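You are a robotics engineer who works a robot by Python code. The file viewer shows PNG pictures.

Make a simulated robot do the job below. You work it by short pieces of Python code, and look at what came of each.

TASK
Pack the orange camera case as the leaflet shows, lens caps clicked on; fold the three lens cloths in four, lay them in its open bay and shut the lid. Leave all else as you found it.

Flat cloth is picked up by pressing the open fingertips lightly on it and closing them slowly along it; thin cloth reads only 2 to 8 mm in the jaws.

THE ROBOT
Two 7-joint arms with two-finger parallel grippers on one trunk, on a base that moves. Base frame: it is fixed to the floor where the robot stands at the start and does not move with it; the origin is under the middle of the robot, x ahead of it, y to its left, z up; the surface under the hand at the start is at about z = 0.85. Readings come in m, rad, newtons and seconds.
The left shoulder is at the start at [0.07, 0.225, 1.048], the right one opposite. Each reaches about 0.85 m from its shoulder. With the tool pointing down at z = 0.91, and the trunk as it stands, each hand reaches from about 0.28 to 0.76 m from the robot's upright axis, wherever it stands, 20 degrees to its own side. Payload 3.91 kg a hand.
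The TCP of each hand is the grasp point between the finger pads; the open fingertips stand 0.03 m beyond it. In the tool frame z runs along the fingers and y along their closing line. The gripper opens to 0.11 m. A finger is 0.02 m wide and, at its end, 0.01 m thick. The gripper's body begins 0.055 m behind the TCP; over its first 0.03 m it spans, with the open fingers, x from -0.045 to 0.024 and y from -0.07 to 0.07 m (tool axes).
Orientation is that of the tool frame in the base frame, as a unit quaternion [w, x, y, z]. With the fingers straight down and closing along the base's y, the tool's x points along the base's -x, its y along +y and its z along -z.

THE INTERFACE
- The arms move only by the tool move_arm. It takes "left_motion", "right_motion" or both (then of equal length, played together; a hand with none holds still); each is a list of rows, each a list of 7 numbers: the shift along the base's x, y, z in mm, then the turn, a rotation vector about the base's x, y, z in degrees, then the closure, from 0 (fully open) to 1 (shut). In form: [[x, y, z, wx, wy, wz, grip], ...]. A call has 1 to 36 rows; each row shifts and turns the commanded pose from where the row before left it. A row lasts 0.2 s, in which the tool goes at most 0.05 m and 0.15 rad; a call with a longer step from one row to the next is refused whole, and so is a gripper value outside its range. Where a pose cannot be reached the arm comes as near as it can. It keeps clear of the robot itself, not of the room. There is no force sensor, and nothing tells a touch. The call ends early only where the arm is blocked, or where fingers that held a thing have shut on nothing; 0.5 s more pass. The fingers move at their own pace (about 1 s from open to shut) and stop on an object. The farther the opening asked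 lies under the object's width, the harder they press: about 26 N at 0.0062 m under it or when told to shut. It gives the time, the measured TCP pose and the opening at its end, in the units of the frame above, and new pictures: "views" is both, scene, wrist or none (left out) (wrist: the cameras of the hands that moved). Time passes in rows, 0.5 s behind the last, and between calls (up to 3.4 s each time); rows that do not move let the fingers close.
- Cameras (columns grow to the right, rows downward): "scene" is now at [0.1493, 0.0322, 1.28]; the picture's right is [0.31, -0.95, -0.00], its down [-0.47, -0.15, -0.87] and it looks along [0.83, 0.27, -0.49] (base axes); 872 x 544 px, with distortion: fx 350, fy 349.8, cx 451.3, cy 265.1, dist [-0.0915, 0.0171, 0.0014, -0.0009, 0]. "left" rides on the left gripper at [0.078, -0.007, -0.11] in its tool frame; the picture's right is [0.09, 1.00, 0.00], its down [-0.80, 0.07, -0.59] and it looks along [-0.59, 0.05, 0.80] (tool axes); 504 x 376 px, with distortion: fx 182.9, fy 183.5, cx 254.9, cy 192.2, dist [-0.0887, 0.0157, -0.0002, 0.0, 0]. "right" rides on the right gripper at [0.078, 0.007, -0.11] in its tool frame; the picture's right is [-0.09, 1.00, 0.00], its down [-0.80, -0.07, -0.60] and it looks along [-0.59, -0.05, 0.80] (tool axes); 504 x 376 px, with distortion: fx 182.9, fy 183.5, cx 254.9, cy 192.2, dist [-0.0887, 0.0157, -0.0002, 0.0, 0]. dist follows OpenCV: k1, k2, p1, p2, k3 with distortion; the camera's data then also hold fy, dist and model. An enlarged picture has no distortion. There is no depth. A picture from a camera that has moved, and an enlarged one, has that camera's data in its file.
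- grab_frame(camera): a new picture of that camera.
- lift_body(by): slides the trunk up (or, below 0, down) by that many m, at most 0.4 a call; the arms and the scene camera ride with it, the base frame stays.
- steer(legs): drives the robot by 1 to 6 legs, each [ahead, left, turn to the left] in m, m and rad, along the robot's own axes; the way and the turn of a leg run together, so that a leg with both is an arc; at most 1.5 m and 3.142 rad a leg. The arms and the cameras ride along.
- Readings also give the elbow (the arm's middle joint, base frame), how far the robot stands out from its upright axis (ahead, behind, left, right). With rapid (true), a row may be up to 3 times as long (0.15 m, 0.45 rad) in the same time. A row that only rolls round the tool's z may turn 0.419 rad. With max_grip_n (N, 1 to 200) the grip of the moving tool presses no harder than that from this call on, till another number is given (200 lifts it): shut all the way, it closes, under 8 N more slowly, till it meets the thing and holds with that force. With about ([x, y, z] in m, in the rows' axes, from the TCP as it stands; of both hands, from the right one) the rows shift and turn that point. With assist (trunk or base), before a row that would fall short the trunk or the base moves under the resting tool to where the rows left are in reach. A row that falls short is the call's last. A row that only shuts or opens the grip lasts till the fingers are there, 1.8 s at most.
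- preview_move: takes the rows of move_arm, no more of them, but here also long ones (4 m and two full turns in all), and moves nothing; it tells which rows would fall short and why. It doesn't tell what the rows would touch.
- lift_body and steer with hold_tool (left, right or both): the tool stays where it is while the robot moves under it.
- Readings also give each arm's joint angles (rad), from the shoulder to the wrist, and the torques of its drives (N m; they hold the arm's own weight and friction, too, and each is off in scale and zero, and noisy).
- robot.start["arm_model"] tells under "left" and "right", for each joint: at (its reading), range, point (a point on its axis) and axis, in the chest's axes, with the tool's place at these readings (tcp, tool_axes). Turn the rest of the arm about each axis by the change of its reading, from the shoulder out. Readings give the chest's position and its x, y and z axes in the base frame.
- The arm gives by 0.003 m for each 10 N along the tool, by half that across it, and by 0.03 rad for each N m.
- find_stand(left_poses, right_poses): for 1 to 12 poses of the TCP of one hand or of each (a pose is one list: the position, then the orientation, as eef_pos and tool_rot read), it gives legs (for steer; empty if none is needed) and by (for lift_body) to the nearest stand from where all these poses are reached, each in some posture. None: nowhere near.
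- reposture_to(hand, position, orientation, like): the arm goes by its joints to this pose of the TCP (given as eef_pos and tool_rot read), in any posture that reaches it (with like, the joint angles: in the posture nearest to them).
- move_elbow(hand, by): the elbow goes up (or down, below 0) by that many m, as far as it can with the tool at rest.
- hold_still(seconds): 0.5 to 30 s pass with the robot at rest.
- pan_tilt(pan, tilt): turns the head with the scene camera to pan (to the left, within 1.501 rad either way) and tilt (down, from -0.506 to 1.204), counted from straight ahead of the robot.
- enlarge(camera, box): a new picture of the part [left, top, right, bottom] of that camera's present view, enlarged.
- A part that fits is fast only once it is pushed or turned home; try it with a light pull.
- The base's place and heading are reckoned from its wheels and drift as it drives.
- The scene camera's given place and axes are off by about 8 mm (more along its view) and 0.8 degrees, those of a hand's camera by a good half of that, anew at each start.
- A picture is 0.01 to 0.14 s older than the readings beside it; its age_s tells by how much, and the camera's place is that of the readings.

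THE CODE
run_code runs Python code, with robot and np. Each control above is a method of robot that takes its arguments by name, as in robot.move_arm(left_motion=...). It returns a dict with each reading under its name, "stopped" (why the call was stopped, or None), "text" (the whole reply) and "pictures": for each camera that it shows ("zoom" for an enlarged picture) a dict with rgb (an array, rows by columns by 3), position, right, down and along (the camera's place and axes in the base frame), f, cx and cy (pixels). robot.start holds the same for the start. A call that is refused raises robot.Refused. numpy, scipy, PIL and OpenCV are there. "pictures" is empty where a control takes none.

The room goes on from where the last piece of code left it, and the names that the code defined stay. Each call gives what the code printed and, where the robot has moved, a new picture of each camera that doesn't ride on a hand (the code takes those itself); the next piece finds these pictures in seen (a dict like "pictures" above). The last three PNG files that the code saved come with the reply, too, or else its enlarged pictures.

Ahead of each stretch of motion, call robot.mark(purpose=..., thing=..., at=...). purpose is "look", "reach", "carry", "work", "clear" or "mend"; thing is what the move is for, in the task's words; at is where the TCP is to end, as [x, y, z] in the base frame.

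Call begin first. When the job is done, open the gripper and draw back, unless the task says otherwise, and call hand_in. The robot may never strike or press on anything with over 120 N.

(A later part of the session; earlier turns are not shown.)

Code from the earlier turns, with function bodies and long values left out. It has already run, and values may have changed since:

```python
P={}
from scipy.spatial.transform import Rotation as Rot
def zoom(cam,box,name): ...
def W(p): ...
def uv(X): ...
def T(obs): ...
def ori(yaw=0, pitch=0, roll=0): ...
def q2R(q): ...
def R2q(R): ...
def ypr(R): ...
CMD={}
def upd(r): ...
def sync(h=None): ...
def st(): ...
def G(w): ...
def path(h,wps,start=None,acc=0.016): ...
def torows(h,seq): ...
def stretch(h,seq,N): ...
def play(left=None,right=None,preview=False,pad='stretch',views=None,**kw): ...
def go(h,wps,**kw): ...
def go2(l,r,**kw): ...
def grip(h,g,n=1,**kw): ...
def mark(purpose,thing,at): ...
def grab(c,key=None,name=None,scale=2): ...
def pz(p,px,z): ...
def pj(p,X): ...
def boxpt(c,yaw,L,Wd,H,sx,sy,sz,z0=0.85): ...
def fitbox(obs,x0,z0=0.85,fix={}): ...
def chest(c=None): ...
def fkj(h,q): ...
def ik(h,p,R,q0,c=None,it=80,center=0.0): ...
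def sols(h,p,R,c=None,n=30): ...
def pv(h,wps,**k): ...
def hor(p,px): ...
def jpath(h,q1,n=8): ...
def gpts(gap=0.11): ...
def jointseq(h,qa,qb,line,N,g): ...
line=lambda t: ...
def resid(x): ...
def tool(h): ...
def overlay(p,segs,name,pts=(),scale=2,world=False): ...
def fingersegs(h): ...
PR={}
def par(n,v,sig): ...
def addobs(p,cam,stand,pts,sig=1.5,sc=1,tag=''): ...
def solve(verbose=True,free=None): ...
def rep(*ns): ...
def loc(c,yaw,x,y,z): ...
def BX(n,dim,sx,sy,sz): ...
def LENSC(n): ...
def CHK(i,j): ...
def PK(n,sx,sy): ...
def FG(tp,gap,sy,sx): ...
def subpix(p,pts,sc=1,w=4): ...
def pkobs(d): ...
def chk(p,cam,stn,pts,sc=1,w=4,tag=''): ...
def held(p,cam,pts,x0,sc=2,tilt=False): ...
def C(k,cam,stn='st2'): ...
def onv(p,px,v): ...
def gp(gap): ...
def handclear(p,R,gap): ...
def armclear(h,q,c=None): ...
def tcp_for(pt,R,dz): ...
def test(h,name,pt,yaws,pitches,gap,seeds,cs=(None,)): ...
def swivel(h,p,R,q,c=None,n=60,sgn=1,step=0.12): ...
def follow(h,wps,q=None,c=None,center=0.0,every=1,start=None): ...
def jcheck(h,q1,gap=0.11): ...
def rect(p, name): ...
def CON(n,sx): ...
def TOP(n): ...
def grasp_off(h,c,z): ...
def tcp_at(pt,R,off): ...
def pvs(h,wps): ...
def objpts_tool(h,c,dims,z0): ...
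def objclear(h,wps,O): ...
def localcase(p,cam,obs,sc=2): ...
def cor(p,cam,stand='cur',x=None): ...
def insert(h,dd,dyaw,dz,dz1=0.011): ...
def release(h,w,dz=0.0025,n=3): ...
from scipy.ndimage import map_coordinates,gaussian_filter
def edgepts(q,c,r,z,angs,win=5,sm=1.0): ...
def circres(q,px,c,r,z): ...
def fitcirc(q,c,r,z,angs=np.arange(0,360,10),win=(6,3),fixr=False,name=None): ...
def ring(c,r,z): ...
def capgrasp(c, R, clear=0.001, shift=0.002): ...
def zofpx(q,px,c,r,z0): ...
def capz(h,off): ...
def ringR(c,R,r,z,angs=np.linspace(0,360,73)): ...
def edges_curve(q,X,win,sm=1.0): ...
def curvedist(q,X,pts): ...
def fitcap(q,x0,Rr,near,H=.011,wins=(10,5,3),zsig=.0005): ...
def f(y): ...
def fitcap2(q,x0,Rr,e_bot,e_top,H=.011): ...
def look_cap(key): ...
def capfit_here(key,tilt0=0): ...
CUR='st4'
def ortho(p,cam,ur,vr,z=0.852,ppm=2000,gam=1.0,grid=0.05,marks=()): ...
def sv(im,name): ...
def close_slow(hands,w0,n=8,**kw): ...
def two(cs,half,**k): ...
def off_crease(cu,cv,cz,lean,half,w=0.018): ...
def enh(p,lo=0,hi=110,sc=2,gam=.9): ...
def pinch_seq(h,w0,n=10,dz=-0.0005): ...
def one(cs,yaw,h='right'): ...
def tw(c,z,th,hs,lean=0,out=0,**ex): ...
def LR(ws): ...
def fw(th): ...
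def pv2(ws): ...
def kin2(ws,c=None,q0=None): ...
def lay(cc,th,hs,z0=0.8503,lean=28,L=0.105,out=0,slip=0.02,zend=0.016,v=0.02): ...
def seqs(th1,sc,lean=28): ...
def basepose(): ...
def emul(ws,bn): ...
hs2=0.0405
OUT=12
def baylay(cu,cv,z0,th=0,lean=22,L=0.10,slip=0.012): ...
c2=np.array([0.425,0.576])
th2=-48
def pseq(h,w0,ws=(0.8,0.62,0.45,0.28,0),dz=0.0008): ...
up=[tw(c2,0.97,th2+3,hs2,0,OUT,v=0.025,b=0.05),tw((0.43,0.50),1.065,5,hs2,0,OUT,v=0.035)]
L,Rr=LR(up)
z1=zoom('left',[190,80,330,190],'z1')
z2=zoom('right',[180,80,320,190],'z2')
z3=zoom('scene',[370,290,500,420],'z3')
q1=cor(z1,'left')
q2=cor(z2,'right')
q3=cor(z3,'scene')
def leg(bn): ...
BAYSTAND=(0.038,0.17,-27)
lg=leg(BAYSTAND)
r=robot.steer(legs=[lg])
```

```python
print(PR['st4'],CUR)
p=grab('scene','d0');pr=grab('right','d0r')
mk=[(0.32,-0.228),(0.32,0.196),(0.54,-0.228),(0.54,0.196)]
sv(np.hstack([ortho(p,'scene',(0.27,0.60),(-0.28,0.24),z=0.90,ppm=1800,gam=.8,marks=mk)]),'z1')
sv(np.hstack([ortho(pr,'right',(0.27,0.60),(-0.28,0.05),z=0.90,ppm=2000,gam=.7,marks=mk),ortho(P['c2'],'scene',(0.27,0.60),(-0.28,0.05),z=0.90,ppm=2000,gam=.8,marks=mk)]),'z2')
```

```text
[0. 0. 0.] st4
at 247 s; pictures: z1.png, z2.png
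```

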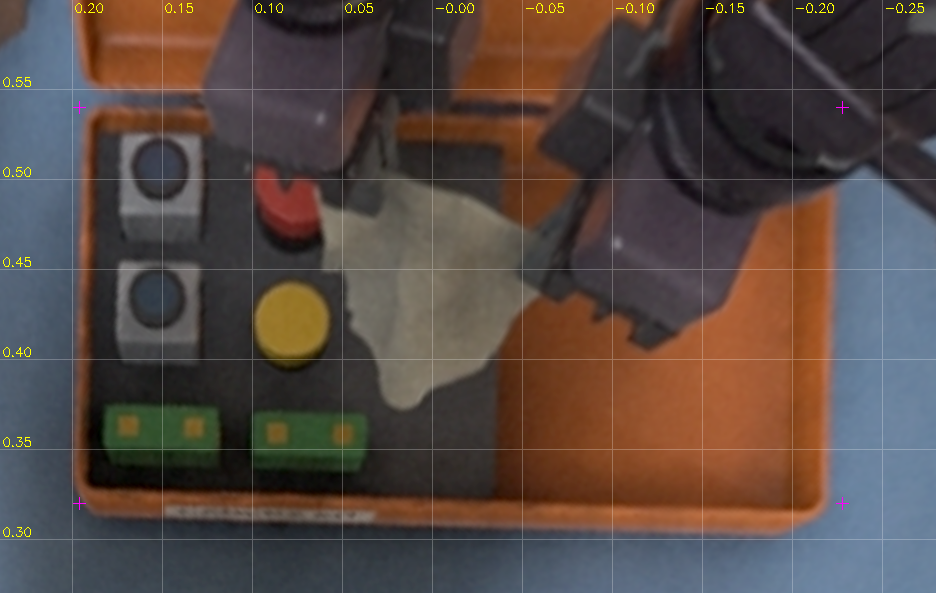

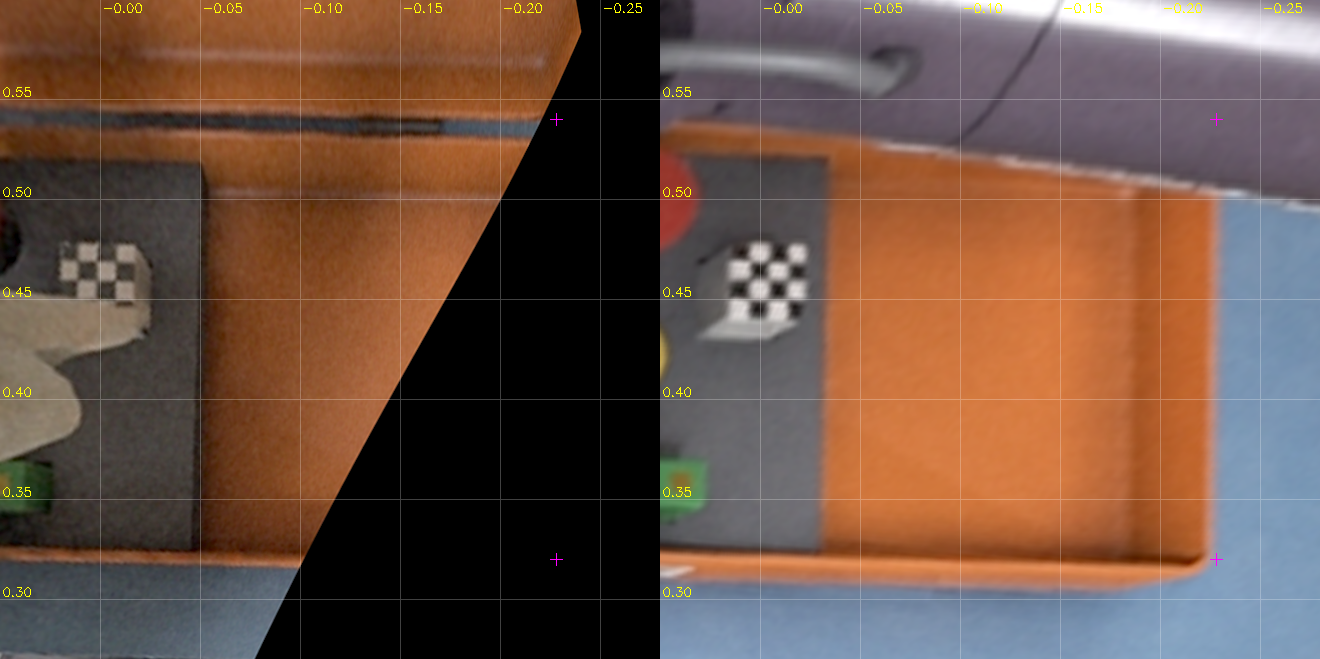

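```python
def bay(cv,u0,u1,z0,zend=0.018,th=-1,lean=24,L=0.105):
    return [tw((u0-0.005,cv+0.005),z0+L+0.055,th,hs2,8,OUT,v=0.035,b=0.03),tw((u0,cv),z0+L+0.005,th,hs2,10,OUT,v=0.025,b=0.015),tw((u0-0.017,cv),z0+L-0.02,th,hs2,14,OUT,v=0.018),tw((u0-0.058,cv),z0+0.047,th,hs2,20,OUT,v=0.018),tw((u1+0.012,cv),z0+zend+0.002,th,hs2,lean,OUT,v=0.018),tw((u1,cv),z0+zend,th,hs2,lean,OUT,v=0.018)]
bl=bay(-0.131,0.492,0.376,0.858)
for w in bl: print([handclear(d['p']+[0.004,-0.002,0],d['R'],0.012).round(3) for d in w])
t=pv2(bl);print(t[:200])
if 'every' in t:
    L,Rr=LR(bl);mark('carry','beige lens cloth',L[-1]['p']);go2(L,Rr);st()
    z1=zoom('left',[170,80,370,230],'z1');z2=zoom('right',[140,80,340,230],'z2');z3=zoom('scene',[420,230,570,380],'z3')
```

```text
[array([0.05 , 0.235, 0.123, 0.385]), array([0.05 , 0.237, 0.123, 0.202])]
[array([0.057, 0.204, 0.074, 0.38 ]), array([0.035, 0.206, 0.075, 0.197])]
[array([0.062, 0.207, 0.064, 0.38 ]), array([0.052, 0.208, 0.058, 0.198])]
[array([0.09 , 0.233, 0.06 , 0.381]), array([0.091, 0.235, 0.044, 0.198])]
[array([0.137, 0.274, 0.029, 0.381]), array([0.138, 0.276, 0.03 , 0.198])]
[array([0.149, 0.286, 0.02 , 0.381]), array([0.149, 0.288, 0.018, 0.198])]
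every row is in reach
left [ 0.3647 -0.0839  0.9023] ypr [-95.9  10.8  24.5] gap 0.003 err mm [-0.1  0.2 -0.5] q [1.293, -0.126, -2.096, 1.45, -1.054, -0.688, 2.009] elbow [0.43 0.16 1.29]
right [ 0.3631 -0.1771  0.9027] ypr [ 93.8  11.3 -24.4] gap 0.0034 err mm [-0.2  0.5 -0.1] q [1.283, 0.916, -2.058, 1.775, -0.419, -0.206, 0.171] elbow [ 0.06 -0.34  1.32]
t 251.3 stopped None chest [0.0425 0.1704 1.3794]
at 251 s; pictures: scene, z1.png, z2.png, z3.png
```

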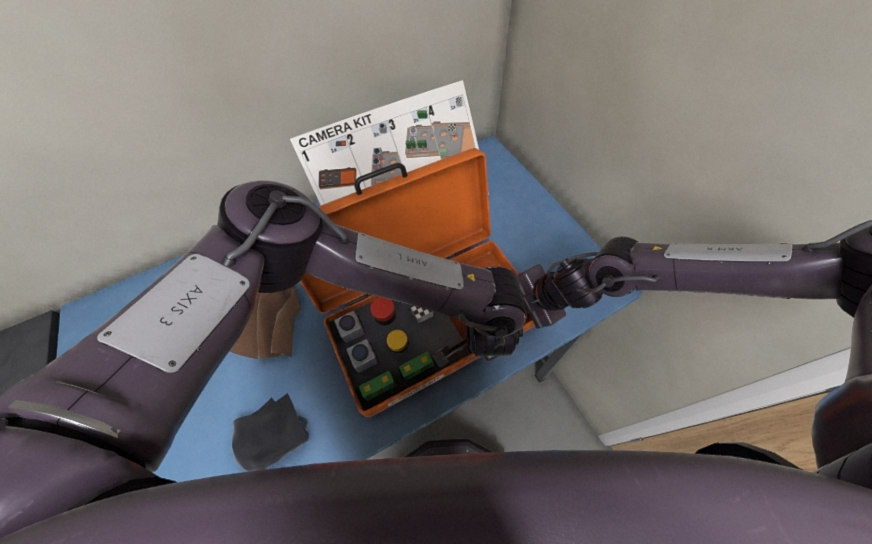

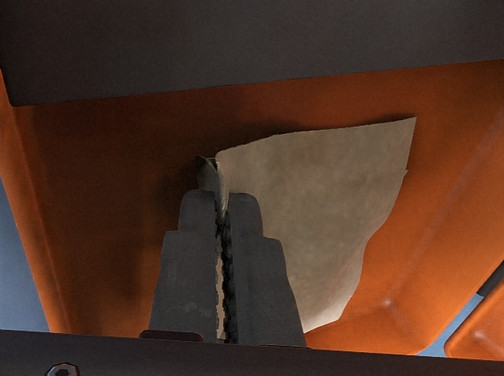

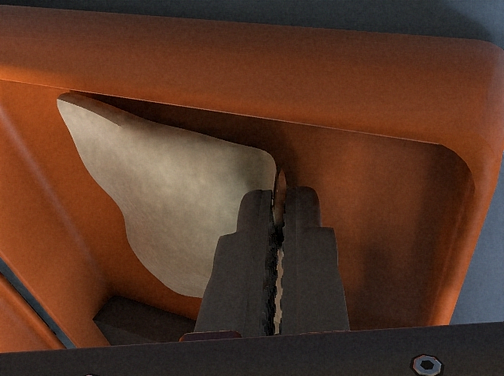

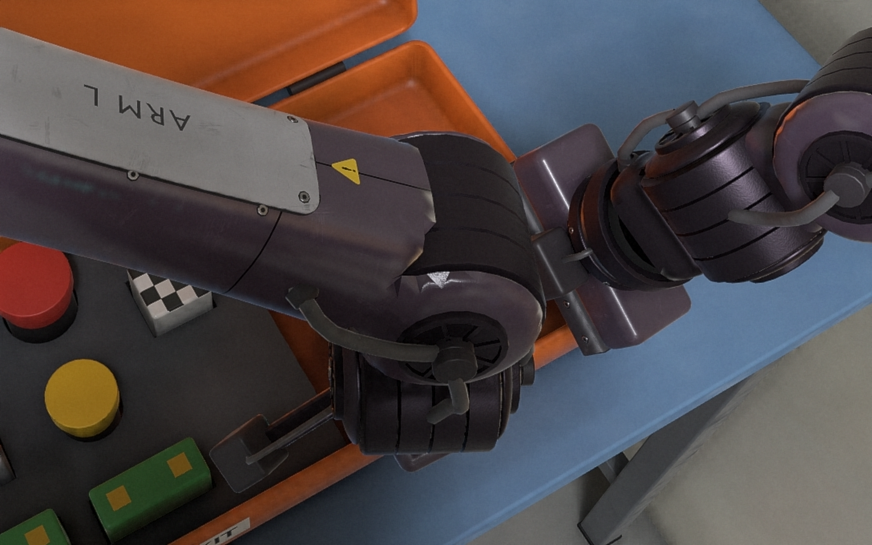

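```python
mark('clear','beige lens cloth',(0.39,0.05,1.03))
play(left=[(CMD['left'][0],CMD['left'][1],G(0.016))],right=[(CMD['right'][0],CMD['right'][1],G(0.016))])
w1=tw((0.364,-0.131),0.912,-1,hs2,18,OUT,v=0.018,b=0.012)
L=[w1[0],dict(p=[0.375,-0.06,1.0],R=ori(-100,6),b=0.04),dict(p=[0.40,0.07,1.03],R=ori(-110),g=G(0.04))]
Rr=[w1[1],dict(p=[0.365,-0.18,0.99],R=ori(85,8),b=0.04),dict(p=[0.33,-0.19,1.03],R=ori(70,4),g=G(0.04))]
go2(L,Rr);st()
z1=zoom('left',[170,130,370,280],'z1');z2=zoom('right',[110,90,310,240],'z2');z3=zoom('scene',[430,240,560,370],'z3')
```

```text
left [0.3999 0.0702 1.03  ] ypr [-110.     0.2    0. ] gap 0.041 err mm [-0.1  0.2  0. ] q [1.635, 0.463, -1.95, 2.011, -1.225, -0.099, 1.649] elbow [0.5  0.32 1.39]
right [ 0.3302 -0.189   1.0297] ypr [70.   4.1 -0.2] gap 0.0403 err mm [ 0.2  1.  -0.3] q [1.613, 0.855, -1.925, 1.929, -1.196, -0.049, 0.922] elbow [ 0.09 -0.34  1.38]
t 255.2 stopped None chest [0.0432 0.1714 1.3831]
at 255 s; pictures: scene, z1.png, z2.png, z3.png
```

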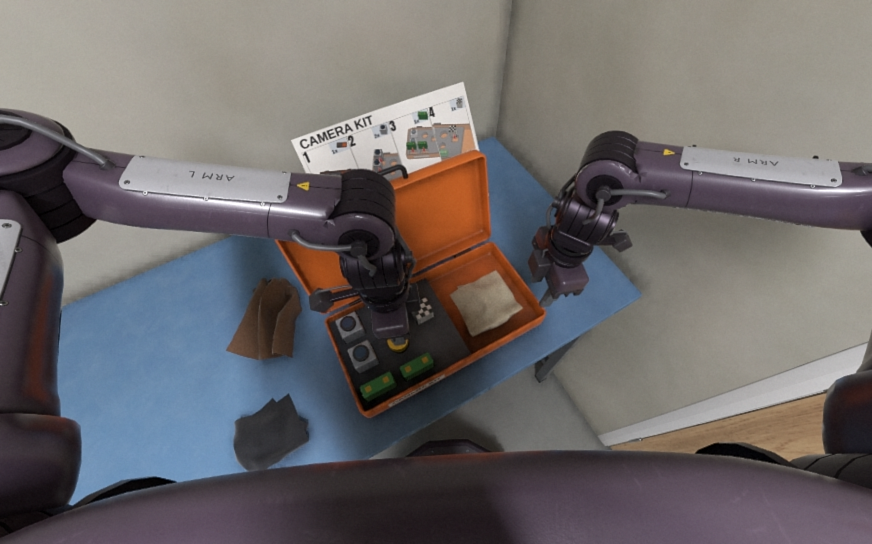

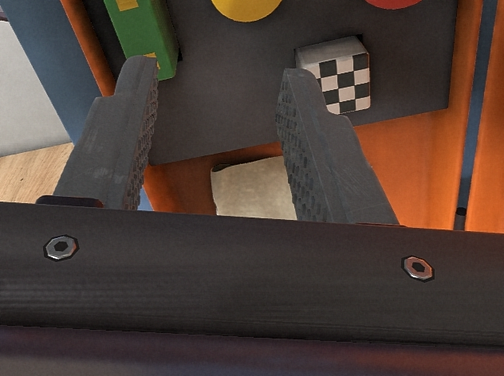

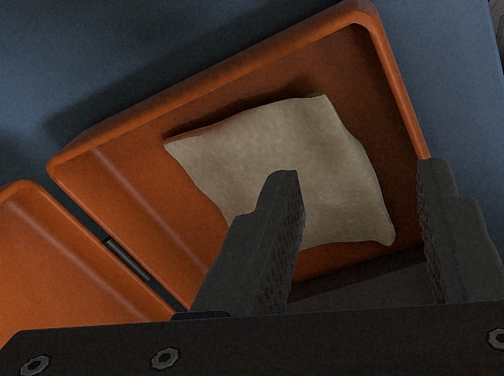

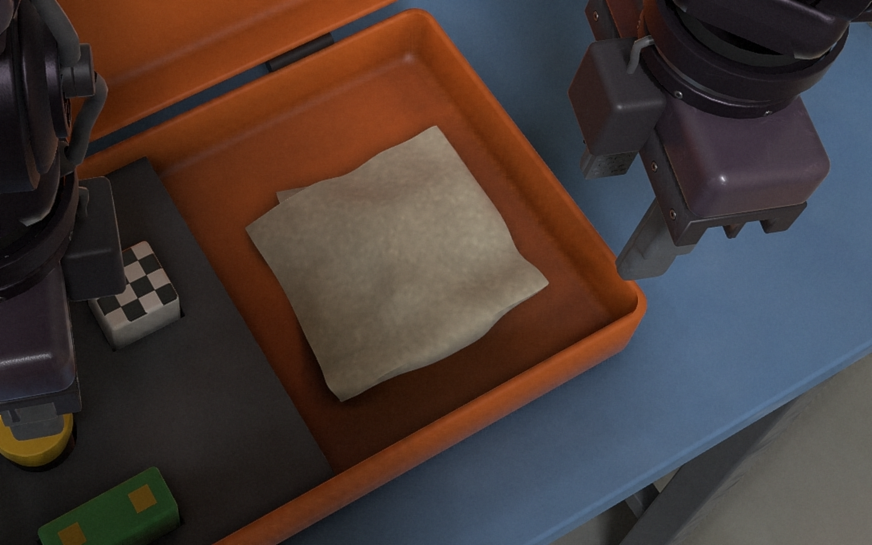

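```python
q2=cor(z2,'right');q3=cor(z3,'scene');q1=cor(z1,'left')
for nm,o in(('far right',[(q2,(163,140)),(q3,(437,126))]),('near right',[(q2,(325,95)),(q3,(549,284))]),('near left',[(q2,(394,243)),(q3,(341,401)),(q1,(211,169))])):
    print(nm,T(o))
print(pz(q3,(246,228),0.872),pz(q3,(277,192),0.868))
za=zoom('scene',[440,265,530,345],'z1');zb=zoom('right',[165,118,280,200],'z2');zc=zoom('left',[240,180,310,230],'z3')
sv(enh(za,0,170,1.5),'z1');sv(enh(zb,0,110,2),'z2');sv(enh(zc,0,220,2),'z3')
```

```text
far right (array([ 0.472 , -0.2017,  0.8635]), [0.0007, 0.0007])
near right (array([ 0.3544, -0.1886,  0.8832]), [0.0008, 0.0008])
near left (array([ 0.3611, -0.0636,  0.8719]), [0.0029, 0.0028, 0.0002])
[ 0.467  -0.0718  0.872 ] [ 0.4792 -0.0989  0.868 ]
at 255 s; pictures: z1.png, z2.png, z3.png
```

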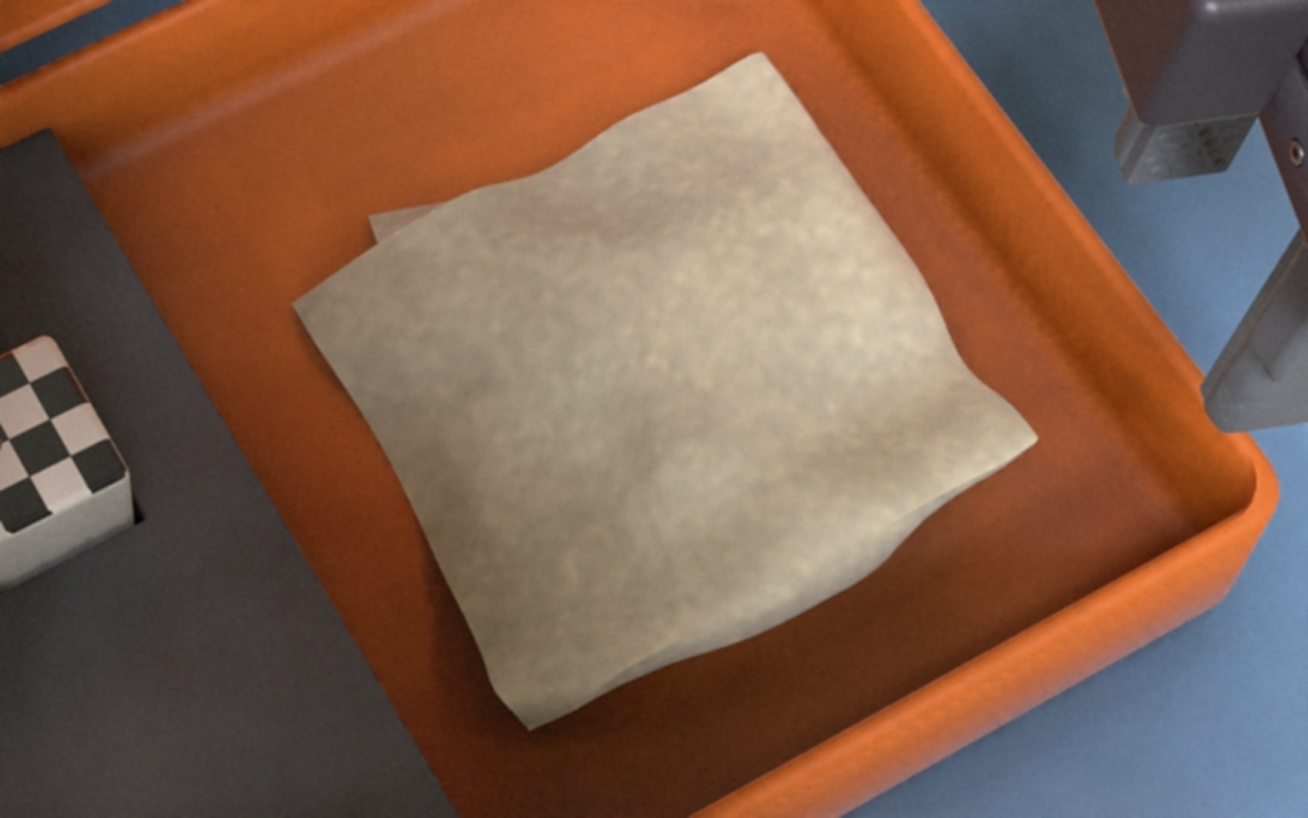

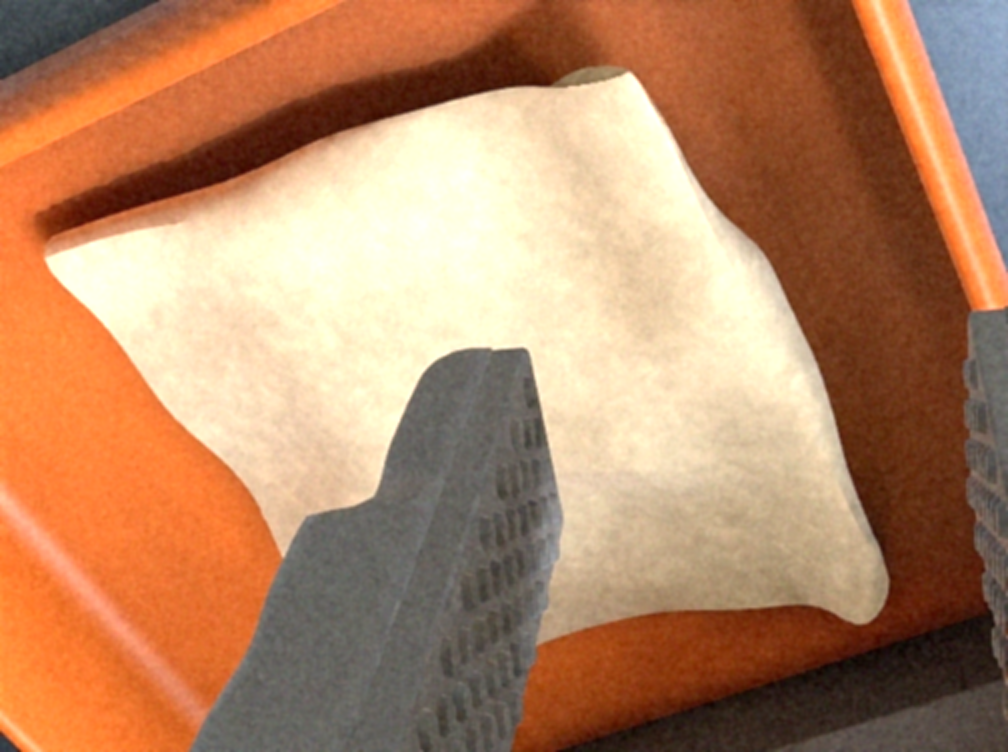

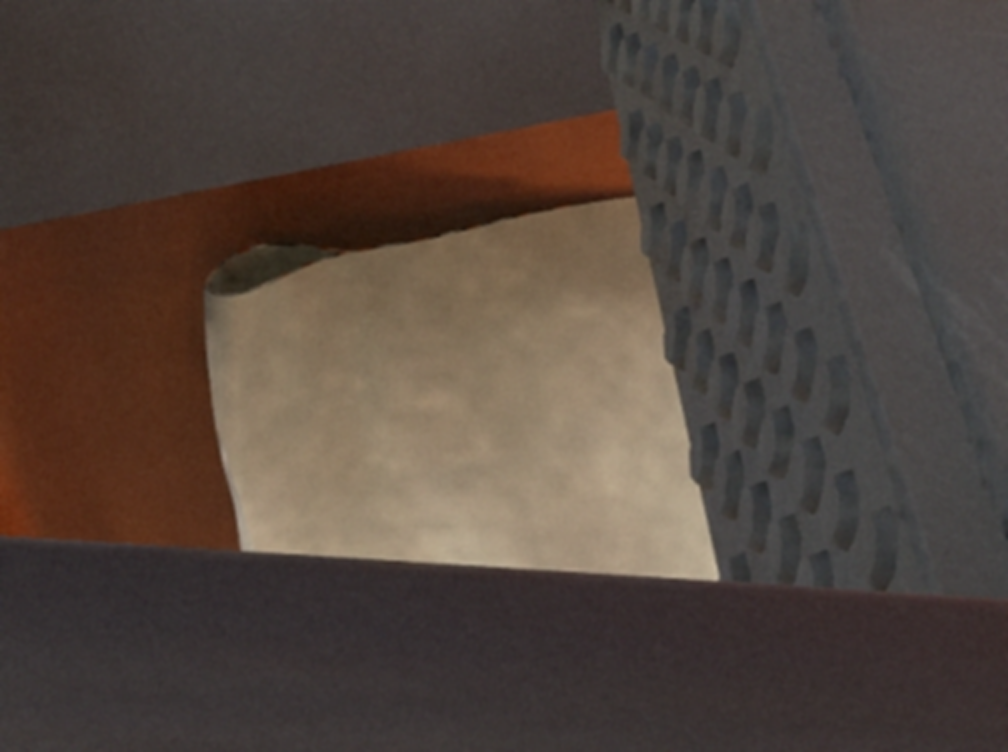

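```python
def hmap(pa,ca,pb,cb,ur,vr,zs,ppm=1000,sig=6):
    best=None;S=[]
    for z in zs:
        ims=[]
        for p_,c_ in((pa,ca),(pb,cb)):
            g=ortho(p_,c_,ur,vr,z=z,ppm=ppm,grid=0).astype(float).mean(2)+5;g=np.log(g);g=gaussian_filter(g,0.8)-gaussian_filter(g,3);g=np.clip(g,-0.06,0.06);ims.append(g)
        a,b=ims;S.append(gaussian_filter(a*b,sig)/np.sqrt(gaussian_filter(a*a,sig)*gaussian_filter(b*b,sig)+1e-12))
    S=np.array(S);return zs[S.argmax(0)],S.max(0)
zs=np.arange(0.856,0.905,0.001)
Hh,Cc=hmap(za,'scene',zb,'right',(0.35,0.49),(-0.21,-0.06),zs)
np.set_printoptions(linewidth=200)
print(np.where(Cc>0.45,((Hh-0.858)*1000).round(),-1)[5::10,5::10].astype(int))
```

```text
[[-1 -1 -1 -1 -1 -1 -1 -1 12 10 12 14 14 18 25]
 [-1 -1 -1 -1 -1 -1 -1 -1 11 11 13 17 15 25 31]
 [-1 -1 -1 -1 -1 -1 -1 -1 11 11 13 17 15  7 35]
 [-1 -1 -1 -1 -1 -1 -1 -1 -1 12 19 19 11  8  7]
 [-1 -1 -1 -1 -1 -1 -1 -1 -1 -1 -1 -1 11  9 30]
 [-2 -2 -1 -1 -1 -1 -1 -1 -1 -1 -1 -1 11 10 32]
 [-2 -2 -1 -1 -1 -1 -1 -1 -1 -1 -1 -1 11 11 33]
 [36 -2 -1 -1 -1 -1 -1 -1 -1 -1 -1 -1 11 11 34]
 [24 37 12 -1 -1 -1 -1 -1 -1 -1 -1 -1 11 11 34]
 [24  2 -1 -1 -1 -1 -1 -1 -1 -1 -1 -1 11 11 35]
 [23  4 -1 -1 -1 -1 17 -1 -1 -1 -1 14 11 10 36]
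 [22  6 -2  9  5 15 -1 -1 21 18 -1 17 -1 39 38]
 [12  0  2  3  4  1 -1 -2 13 24 23 21 22 43  2]
 [ 8  0  2  3  4  0 -1 13 23 25 31 32 24 46 29]]
at 255 s; pictures: none, as the robot has not moved
```

```python
zk=zoom('scene',[222,385,322,480],'z1');zbn=zoom('scene',[215,268,315,368],'z2');P['zk_d']=zk;P['zbn_d']=zbn
sv(enh(zk,20,110,1.5),'z1');sv(enh(zbn,10,130,1.5),'z2')
sv(np.hstack([ortho(zk,'scene',(0.30,0.48),(0.28,0.46),z=0.862,ppm=4000,gam=.6),ortho(zbn,'scene',(0.50,0.77),(0.23,0.44),z=0.856,ppm=2667,gam=.7)[:720]]),'z3')
```

```text
at 255 s; pictures: z1.png, z2.png, z3.png
```

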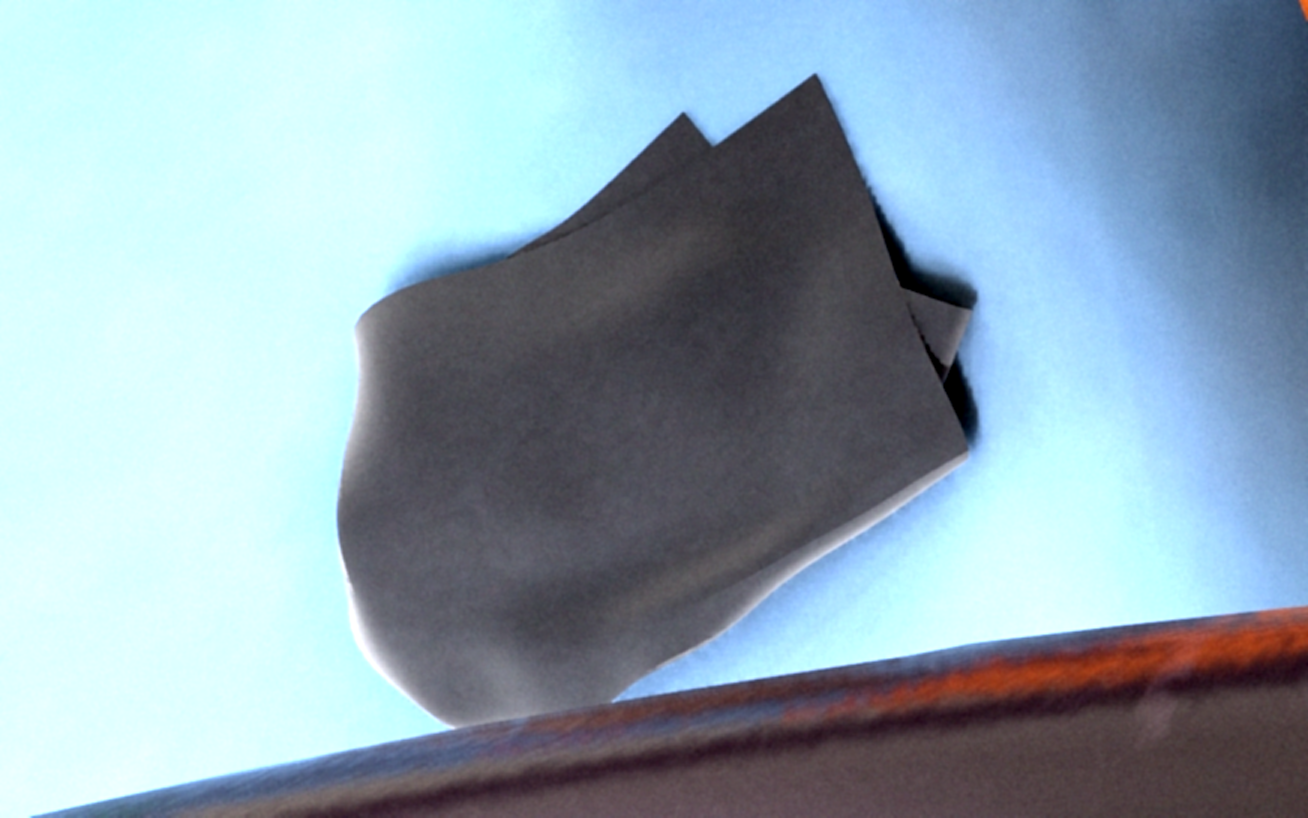

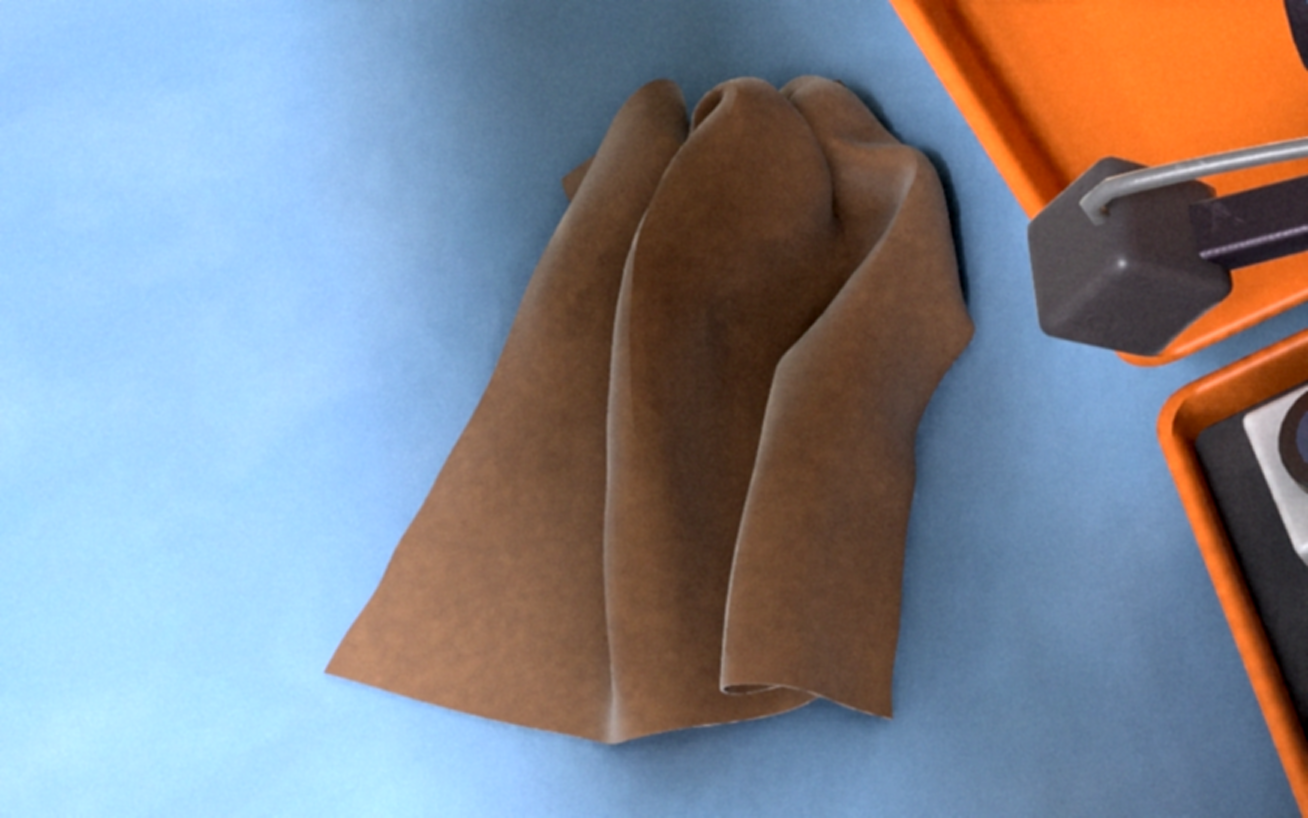

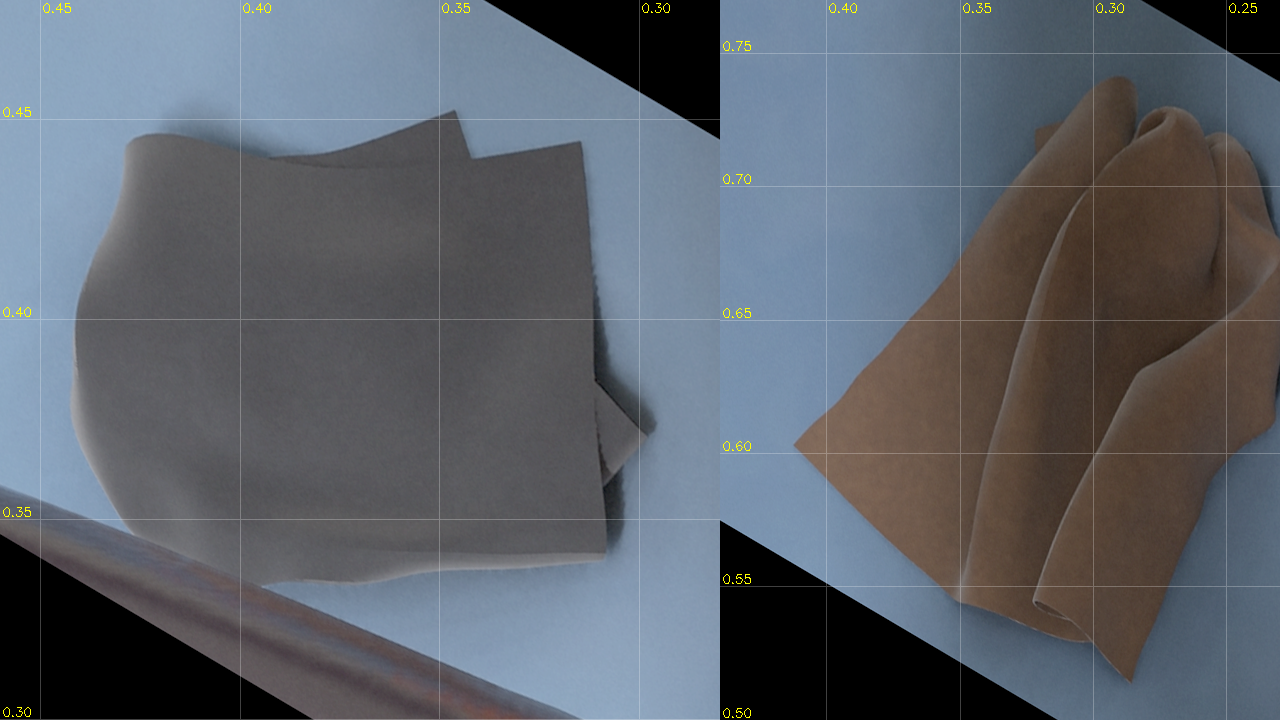

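```python
def tw2(c,z,th,hs,lean=0,flipL=True,**ex):
    w=tw(c,z,th,hs,lean,0,**ex)
    if flipL: w[0]['R']=w[0]['R']*Rot.from_euler('z',180,degrees=True)
    return w
def D(u,v,z,yaw,**ex): return dict(p=[u,v,z],R=ori(yaw),**ex)
def serp(sc,th,hs,flipL,lean=25,Lh=0.228):
    f=fw(th);sc=np.array(sc);b=sc-f*0.06
    return [tw2(b-f*0.015,0.8503+Lh+0.02,th,hs,0,flipL,v=0.035,b=0.01),tw2(b+f*0.135,0.8503+Lh-0.135,th,hs,-5,flipL,v=0.025,b=0.02),tw2(b+f*0.075,0.8503+0.08,th,hs,lean*0.5,flipL,v=0.02),tw2(b+f*0.03,0.8503+0.035,th,hs,lean,flipL,v=0.02),tw2(b+f*0.015,0.8503+0.014,th,hs,lean,flipL,v=0.02)]
for bn,sc_ in(((0.038,0.42,0),(0.42,0.50)),((0.038,0.40,0),(0.42,0.49)),((0.038,0.36,10),(0.42,0.49))):
    ws=[[D(0.42,0.33,0.93,-90),D(0.40,0.10,1.03,90)],[D(0.425,0.318,0.88,-90),D(0.40,0.10,1.03,90)],[D(0.41,0.42,0.97,-170),D(0.42,0.2,1.0,90)],[D(0.41,0.53,0.93,-250),D(0.43,0.33,0.95,100)],[D(0.41,0.53,0.93,-250),D(0.43,0.355,0.88,105)]]
    ws+=serp(sc_,40,0.11,True)
    ws2=[tw2(np.array(sc_),0.95,35,0.11,0,True),[D(0.43,0.58,0.95,-180),D(0.41,0.40,0.95,80)],tw(sc_,0.9,-50,hs2,0,OUT),tw(sc_,0.85,-50,hs2,0,OUT)]
    print(bn,pv2(emul(ws,bn))[:260]);print('    ',pv2(emul(ws+ws2,bn))[:260])
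```

```text
(0.038, 0.42, 0) left hand would fall short: row 18 (row 18: joint 4, 5 at its end (1 is at the shoulder); short by 0.008 m and 0.017 rad; another posture of the arm reaches the last pose; with assist the robot looks for a place from which the rows are in reach)
right hand wou
     left hand would fall short: row 5 (row 5: the arm would meet the other arm; short by 0.007 m and 0.07 rad; another posture of the arm reaches the last pose; with assist the robot looks for a place from which the rows are in reach)
right hand would fall short: 
(0.038, 0.4, 0) left hand would fall short: row 17 (row 17: joint 4, 5 at its end (1 is at the shoulder); short by 0.008 m and 0.017 rad; another posture of the arm reaches the last pose; with assist the robot looks for a place from which the rows are in reach)
right hand wou
     right hand would fall short: row 4, 5, 6 (row 4: the arm would meet the other arm; short by 0.023 m and 0.035 rad; the last pose is in reach with the trunk moved by -0.5 m; with assist the robot looks for a place from which the rows are in reach)
(0.038, 0.36, 10) right hand would fall short: row 8, 9, 10 (row 8: the arm would meet the other arm; short by 0.042 m and 0.052 rad; another posture of the arm reaches the last pose; with assist the robot looks for a place from which the rows are in reach)
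     right hand would fall short: row 5, 6 (row 5: the arm would meet the other arm; short by 0.054 m and 0.07 rad; the last pose is in reach with the trunk moved by 0.05 m; with assist the robot looks for a place from which the rows are in reach)
at 255 s; pictures: scene
```

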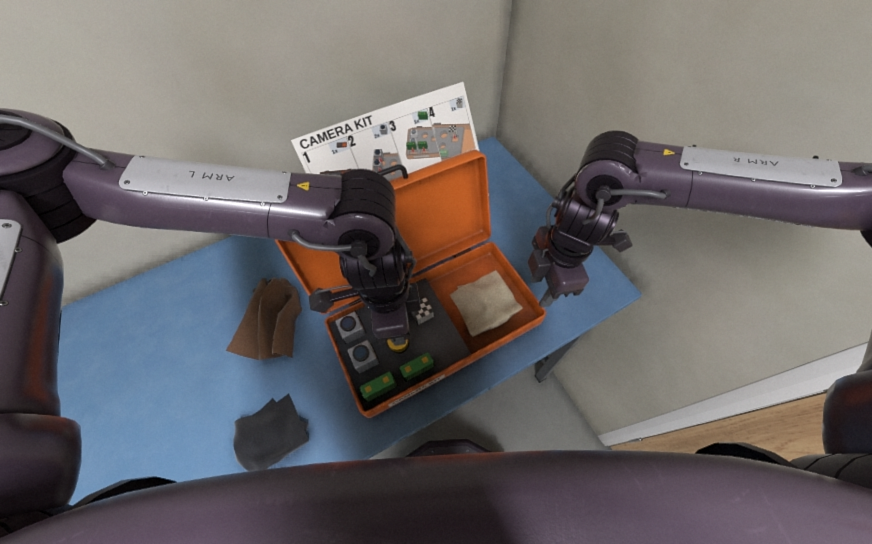

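```python
def path2(ws,acc=0.016):
    H=('left','right');n=len(ws);ps={};Rs={};gs={}
    for i,h in enumerate(H):
        p,R,g=CMD[h];ps[h]=[np.array(p)];Rs[h]=[R];gs[h]=[g]
        for w in ws:
            d=w[i] or {};ps[h].append(W(d['p']) if 'p' in d else ps[h][-1]+W(d.get('d',[0,0,0])));Rs[h].append(d.get('R',Rs[h][-1]));gs[h].append(d.get('g',gs[h][-1]))
    vs=[None]+[min((d or {}).get('v',0.044) for d in w) for w in ws];bs=[0]+[min((d or {}).get('b',0.04) for d in w) for w in ws]
    L=[max(max(np.linalg.norm(ps[h][i+1]-ps[h][i]),(Rs[h][i+1]*Rs[h][i].inv()).magnitude()*0.34,1e-5) for h in H) for i in range(n)];cum=np.concatenate([[0],np.cumsum(L)])
    def seg(s): i=int(min(max(np.searchsorted(cum,s,side='right')-1,0),n-1));return i,np.clip((s-cum[i])/L[i],0,1)
    def lin(h,s):
        i,t=seg(s);return ps[h][i]+(ps[h][i+1]-ps[h][i])*t,Rot.from_rotvec((Rs[h][i+1]*Rs[h][i].inv()).as_rotvec()*t)*Rs[h][i],gs[h][i]+(gs[h][i+1]-gs[h][i])*t
    def at(h,s):
        pp,RR,gg=lin(h,s)
        for k in range(1,n):
            b=min(bs[k],L[k-1]*.5,L[k]*.5)
            if b>1e-4 and abs(s-cum[k])<b:
                t=(s-cum[k]+b)/(2*b);pp=(1-t)**2*lin(h,cum[k]-b)[0]+2*t*(1-t)*ps[h][k]+t*t*lin(h,cum[k]+b)[0]
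        return pp,RR,gg
    S=np.linspace(0,cum[-1],400);ds=S[1];vm=np.array([vs[seg(x)[0]+1] for x in S]);vm[0]=min(vm[0],0.008);vm[-1]=min(vm[-1],0.004)
    for i in range(1,400): vm[i]=min(vm[i],np.sqrt(vm[i-1]**2+2*acc*ds))
    for i in range(398,-1,-1): vm[i]=min(vm[i],np.sqrt(vm[i+1]**2+2*acc*ds))
    tt=np.concatenate([[0],np.cumsum(ds/((vm[1:]+vm[:-1])/2))]);N=max(1,int(np.ceil(tt[-1])))
    return [[at(h,np.interp(tt[-1]*k/N,tt,S)) for k in range(1,N+1)] for h in H]
def both(ws,**kw): l,r=path2(ws);return play(left=l,right=r,**kw)
def pv2(ws):
    sl,sr=path2(ws);N=len(sl);k=int(np.ceil(N/36));idx=list(range(k-1,N,k))
    if idx[-1]!=N-1: idx=idx[:35]+[N-1]
    t=robot.preview_move(left_motion=torows('left',[sl[i] for i in idx]),right_motion=torows('right',[sr[i] for i in idx]))['text']
    import re
    out=[]
    for ln in t.split('\n'):
        m=re.search(r'\(row (\d+)',ln);out.append(ln.split('; short')[0]+((' @%s'%uv((sl if ln.startswith('left') else sr)[idx[int(m.group(1))-1]][0]).round(2)) if m else ''))
    return ' | '.join(out)
def serp(sc,th,hs,flipL,lean=25,Lh=0.228,s=1):
    f=fw(th)*s;sc=np.array(sc);b=sc-f*0.06
    return [tw2(b-f*0.015,0.8503+Lh+0.02,th,hs,0,flipL,v=0.035,b=0.01),tw2(b+f*0.135,0.8503+Lh-0.135,th,hs,-5*s,flipL,v=0.025,b=0.02),tw2(b+f*0.075,0.8503+0.08,th,hs,lean*0.5*s,flipL,v=0.02),tw2(b+f*0.03,0.8503+0.035,th,hs,lean*s,flipL,v=0.02),tw2(b+f*0.015,0.8503+0.014,th,hs,lean*s,flipL,v=0.02)]
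for bn,sc_ in(((0.038,0.42,0),(0.42,0.50)),((0.038,0.42,0),(0.45,0.53)),((0.01,0.42,0),(0.43,0.51))):
  for s in(1,-1):
    ws=[[D(0.42,0.33,0.93,-90),D(0.40,0.10,1.03,90)],[D(0.425,0.318,0.88,-90),D(0.40,0.10,1.03,90)],[D(0.41,0.42,0.97,-170),D(0.42,0.15,1.0,90)],[D(0.41,0.53,0.93,-250),D(0.43,0.25,0.97,100)],[D(0.41,0.53,0.93,-250),D(0.43,0.355,0.88,105)]]
    ws+=serp(sc_,40,0.11,True,s=s)
    ws2=[tw2(np.array(sc_),0.95,35,0.11,0,True),[D(0.43,0.60,0.95,-180),D(0.41,0.40,0.95,80)],tw(sc_,0.9,-50,hs2,0,OUT),tw(sc_,0.85,-50,hs2,0,OUT)]
    print(bn,sc_,s,pv2(emul(ws,bn)));print('    ',pv2(emul(ws+ws2,bn)))
```

```text
(0.038, 0.42, 0) (0.42, 0.5) 1 every row is in reach
     left hand would fall short: row 13 (row 13: joint 4, 5 at its end (1 is at the shoulder) @[0.32 0.16 1.12]
(0.038, 0.42, 0) (0.42, 0.5) -1 right hand would fall short: row 29, 30 (row 29: the arm can't take that pose from this posture @[ 0.47 -0.03  0.92]
     right hand would fall short: row 19, 20 (row 19: the arm can't take that pose from this posture @[ 0.47 -0.03  0.92]
(0.038, 0.42, 0) (0.45, 0.53) 1 every row is in reach
     every row is in reach
(0.038, 0.42, 0) (0.45, 0.53) -1 right hand would fall short: row 28, 29, 30 (row 28: the arm can't take that pose from this posture @[ 0.49 -0.02  0.94]
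     right hand would fall short: row 19, 20, 21 (row 19: the arm can't take that pose from this posture @[ 0.5  -0.02  0.93]
(0.01, 0.42, 0) (0.43, 0.51) 1 every row is in reach
     every row is in reach
(0.01, 0.42, 0) (0.43, 0.51) -1 right hand would fall short: row 28, 29, 30 (row 28: the arm would meet the robot's body @[ 0.49 -0.04  0.94]
     right hand would fall short: row 19, 20 (row 19: the arm would meet the robot's body @[ 0.51 -0.04  0.92]
at 255 s; pictures: scene
```

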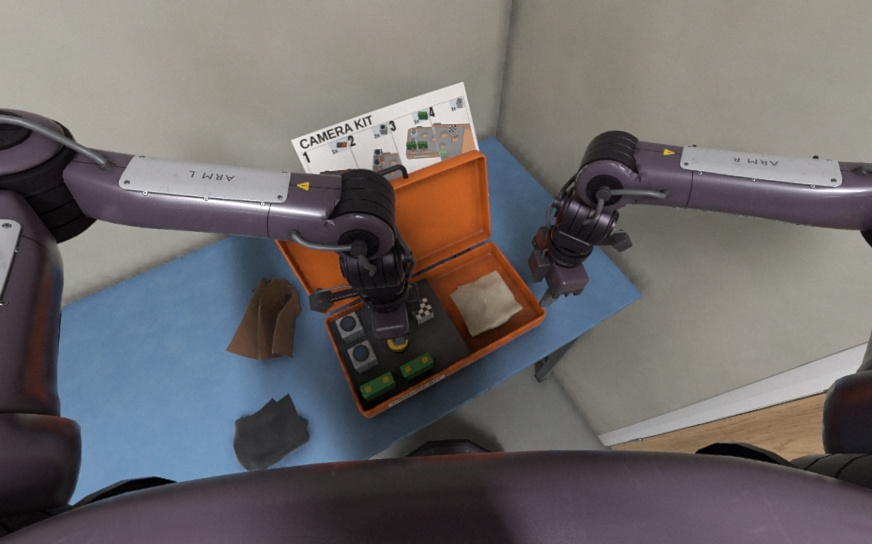

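```python
FOLDSTAND=(0.02,0.42,0)
lg=leg(FOLDSTAND);print(lg)
mark('mend','black lens cloth',(0.39,0.495,1.03))
r=robot.steer(legs=[lg]);upd(r);sync();print(r['stopped'],basepose());st()
p=grab('scene','e0');pl=grab('left','e0l');pr=grab('right','e0r')
sv(np.hstack([ortho(p,'scene',(0.30,0.48),(0.28,0.46),z=0.855,ppm=4000,gam=.6),ortho(pl,'left',(0.30,0.48),(0.28,0.46),z=0.855,ppm=4000,gam=.6)]),'z3')
```

```text
[-0.0742057506684246, 0.23867673632859548, 0.47588591161895094]
None [0.0211 0.4207 0.0065]
left [0.3907 0.4965 1.0301] ypr [-82.3   0.2  -0. ] gap 0.041 err mm [0. 0. 0.] q [1.635, 0.464, -1.95, 2.012, -1.225, -0.099, 1.649] elbow [0.37 0.76 1.39]
right [0.4492 0.2346 1.0306] ypr [97.7  4.  -0.3] gap 0.0403 err mm [0. 0. 0.] q [1.613, 0.853, -1.925, 1.93, -1.196, -0.049, 0.923] elbow [ 0.31 -0.02  1.38]
t 257.5 stopped None chest [0.0276 0.4209 1.3831]
at 258 s; pictures: scene, z3.png
```

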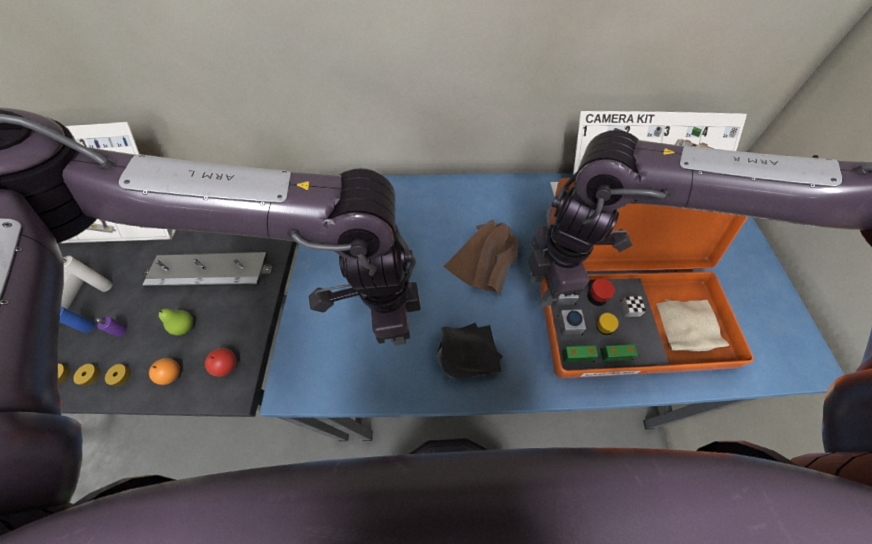

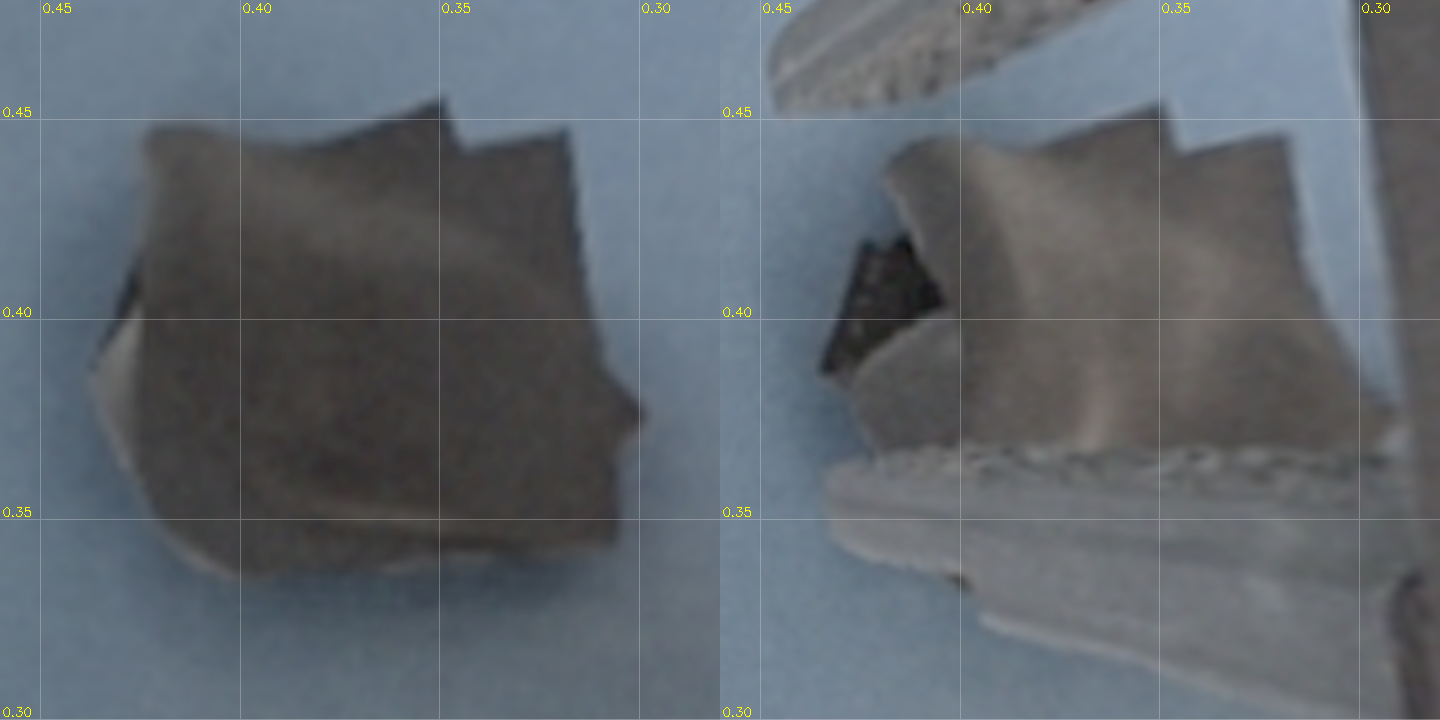

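```python
w0=0.03
A=[[D(0.425,0.335,0.96,-83,g=G(w0),b=0.04),D(0.42,0.175,1.025,95,g=G(w0))],[D(0.4255,0.3215,0.905,-83,g=G(w0)),D(0.42,0.17,1.02,95,g=G(w0))]]
t=pv2(A);print(t)
if 'every' in t:
    mark('mend','black lens cloth',(0.4255,0.3215,0.879));both(A);st()
    z1=zoom('left',[190,110,330,220],'z1')
    sv(enh(z1,0,110,2),'z1');sv(ortho(z1,'left',(0.38,0.48),(0.29,0.39),z=0.852,ppm=7000,gam=.6,grid=0.01),'z2')
```

```text
every row is in reach
left [0.4263 0.3202 0.9048] ypr [-83.3  -0.1   0.1] gap 0.03 err mm [ 0.8 -1.3 -0.2] q [1.325, -0.194, -2.04, 1.168, -1.091, -0.068, 1.517] elbow [0.37 0.57 1.3 ]
right [0.4204 0.168  1.0195] ypr [95.1  0.2  0.1] gap 0.03 err mm [ 0.4 -2.  -0.5] q [1.611, 1.031, -1.969, 2.018, -1.23, -0.136, 0.874] elbow [ 0.26 -0.05  1.38]
t 260.3 stopped None chest [0.028  0.4165 1.3832]
at 260 s; pictures: scene, z1.png, z2.png
```

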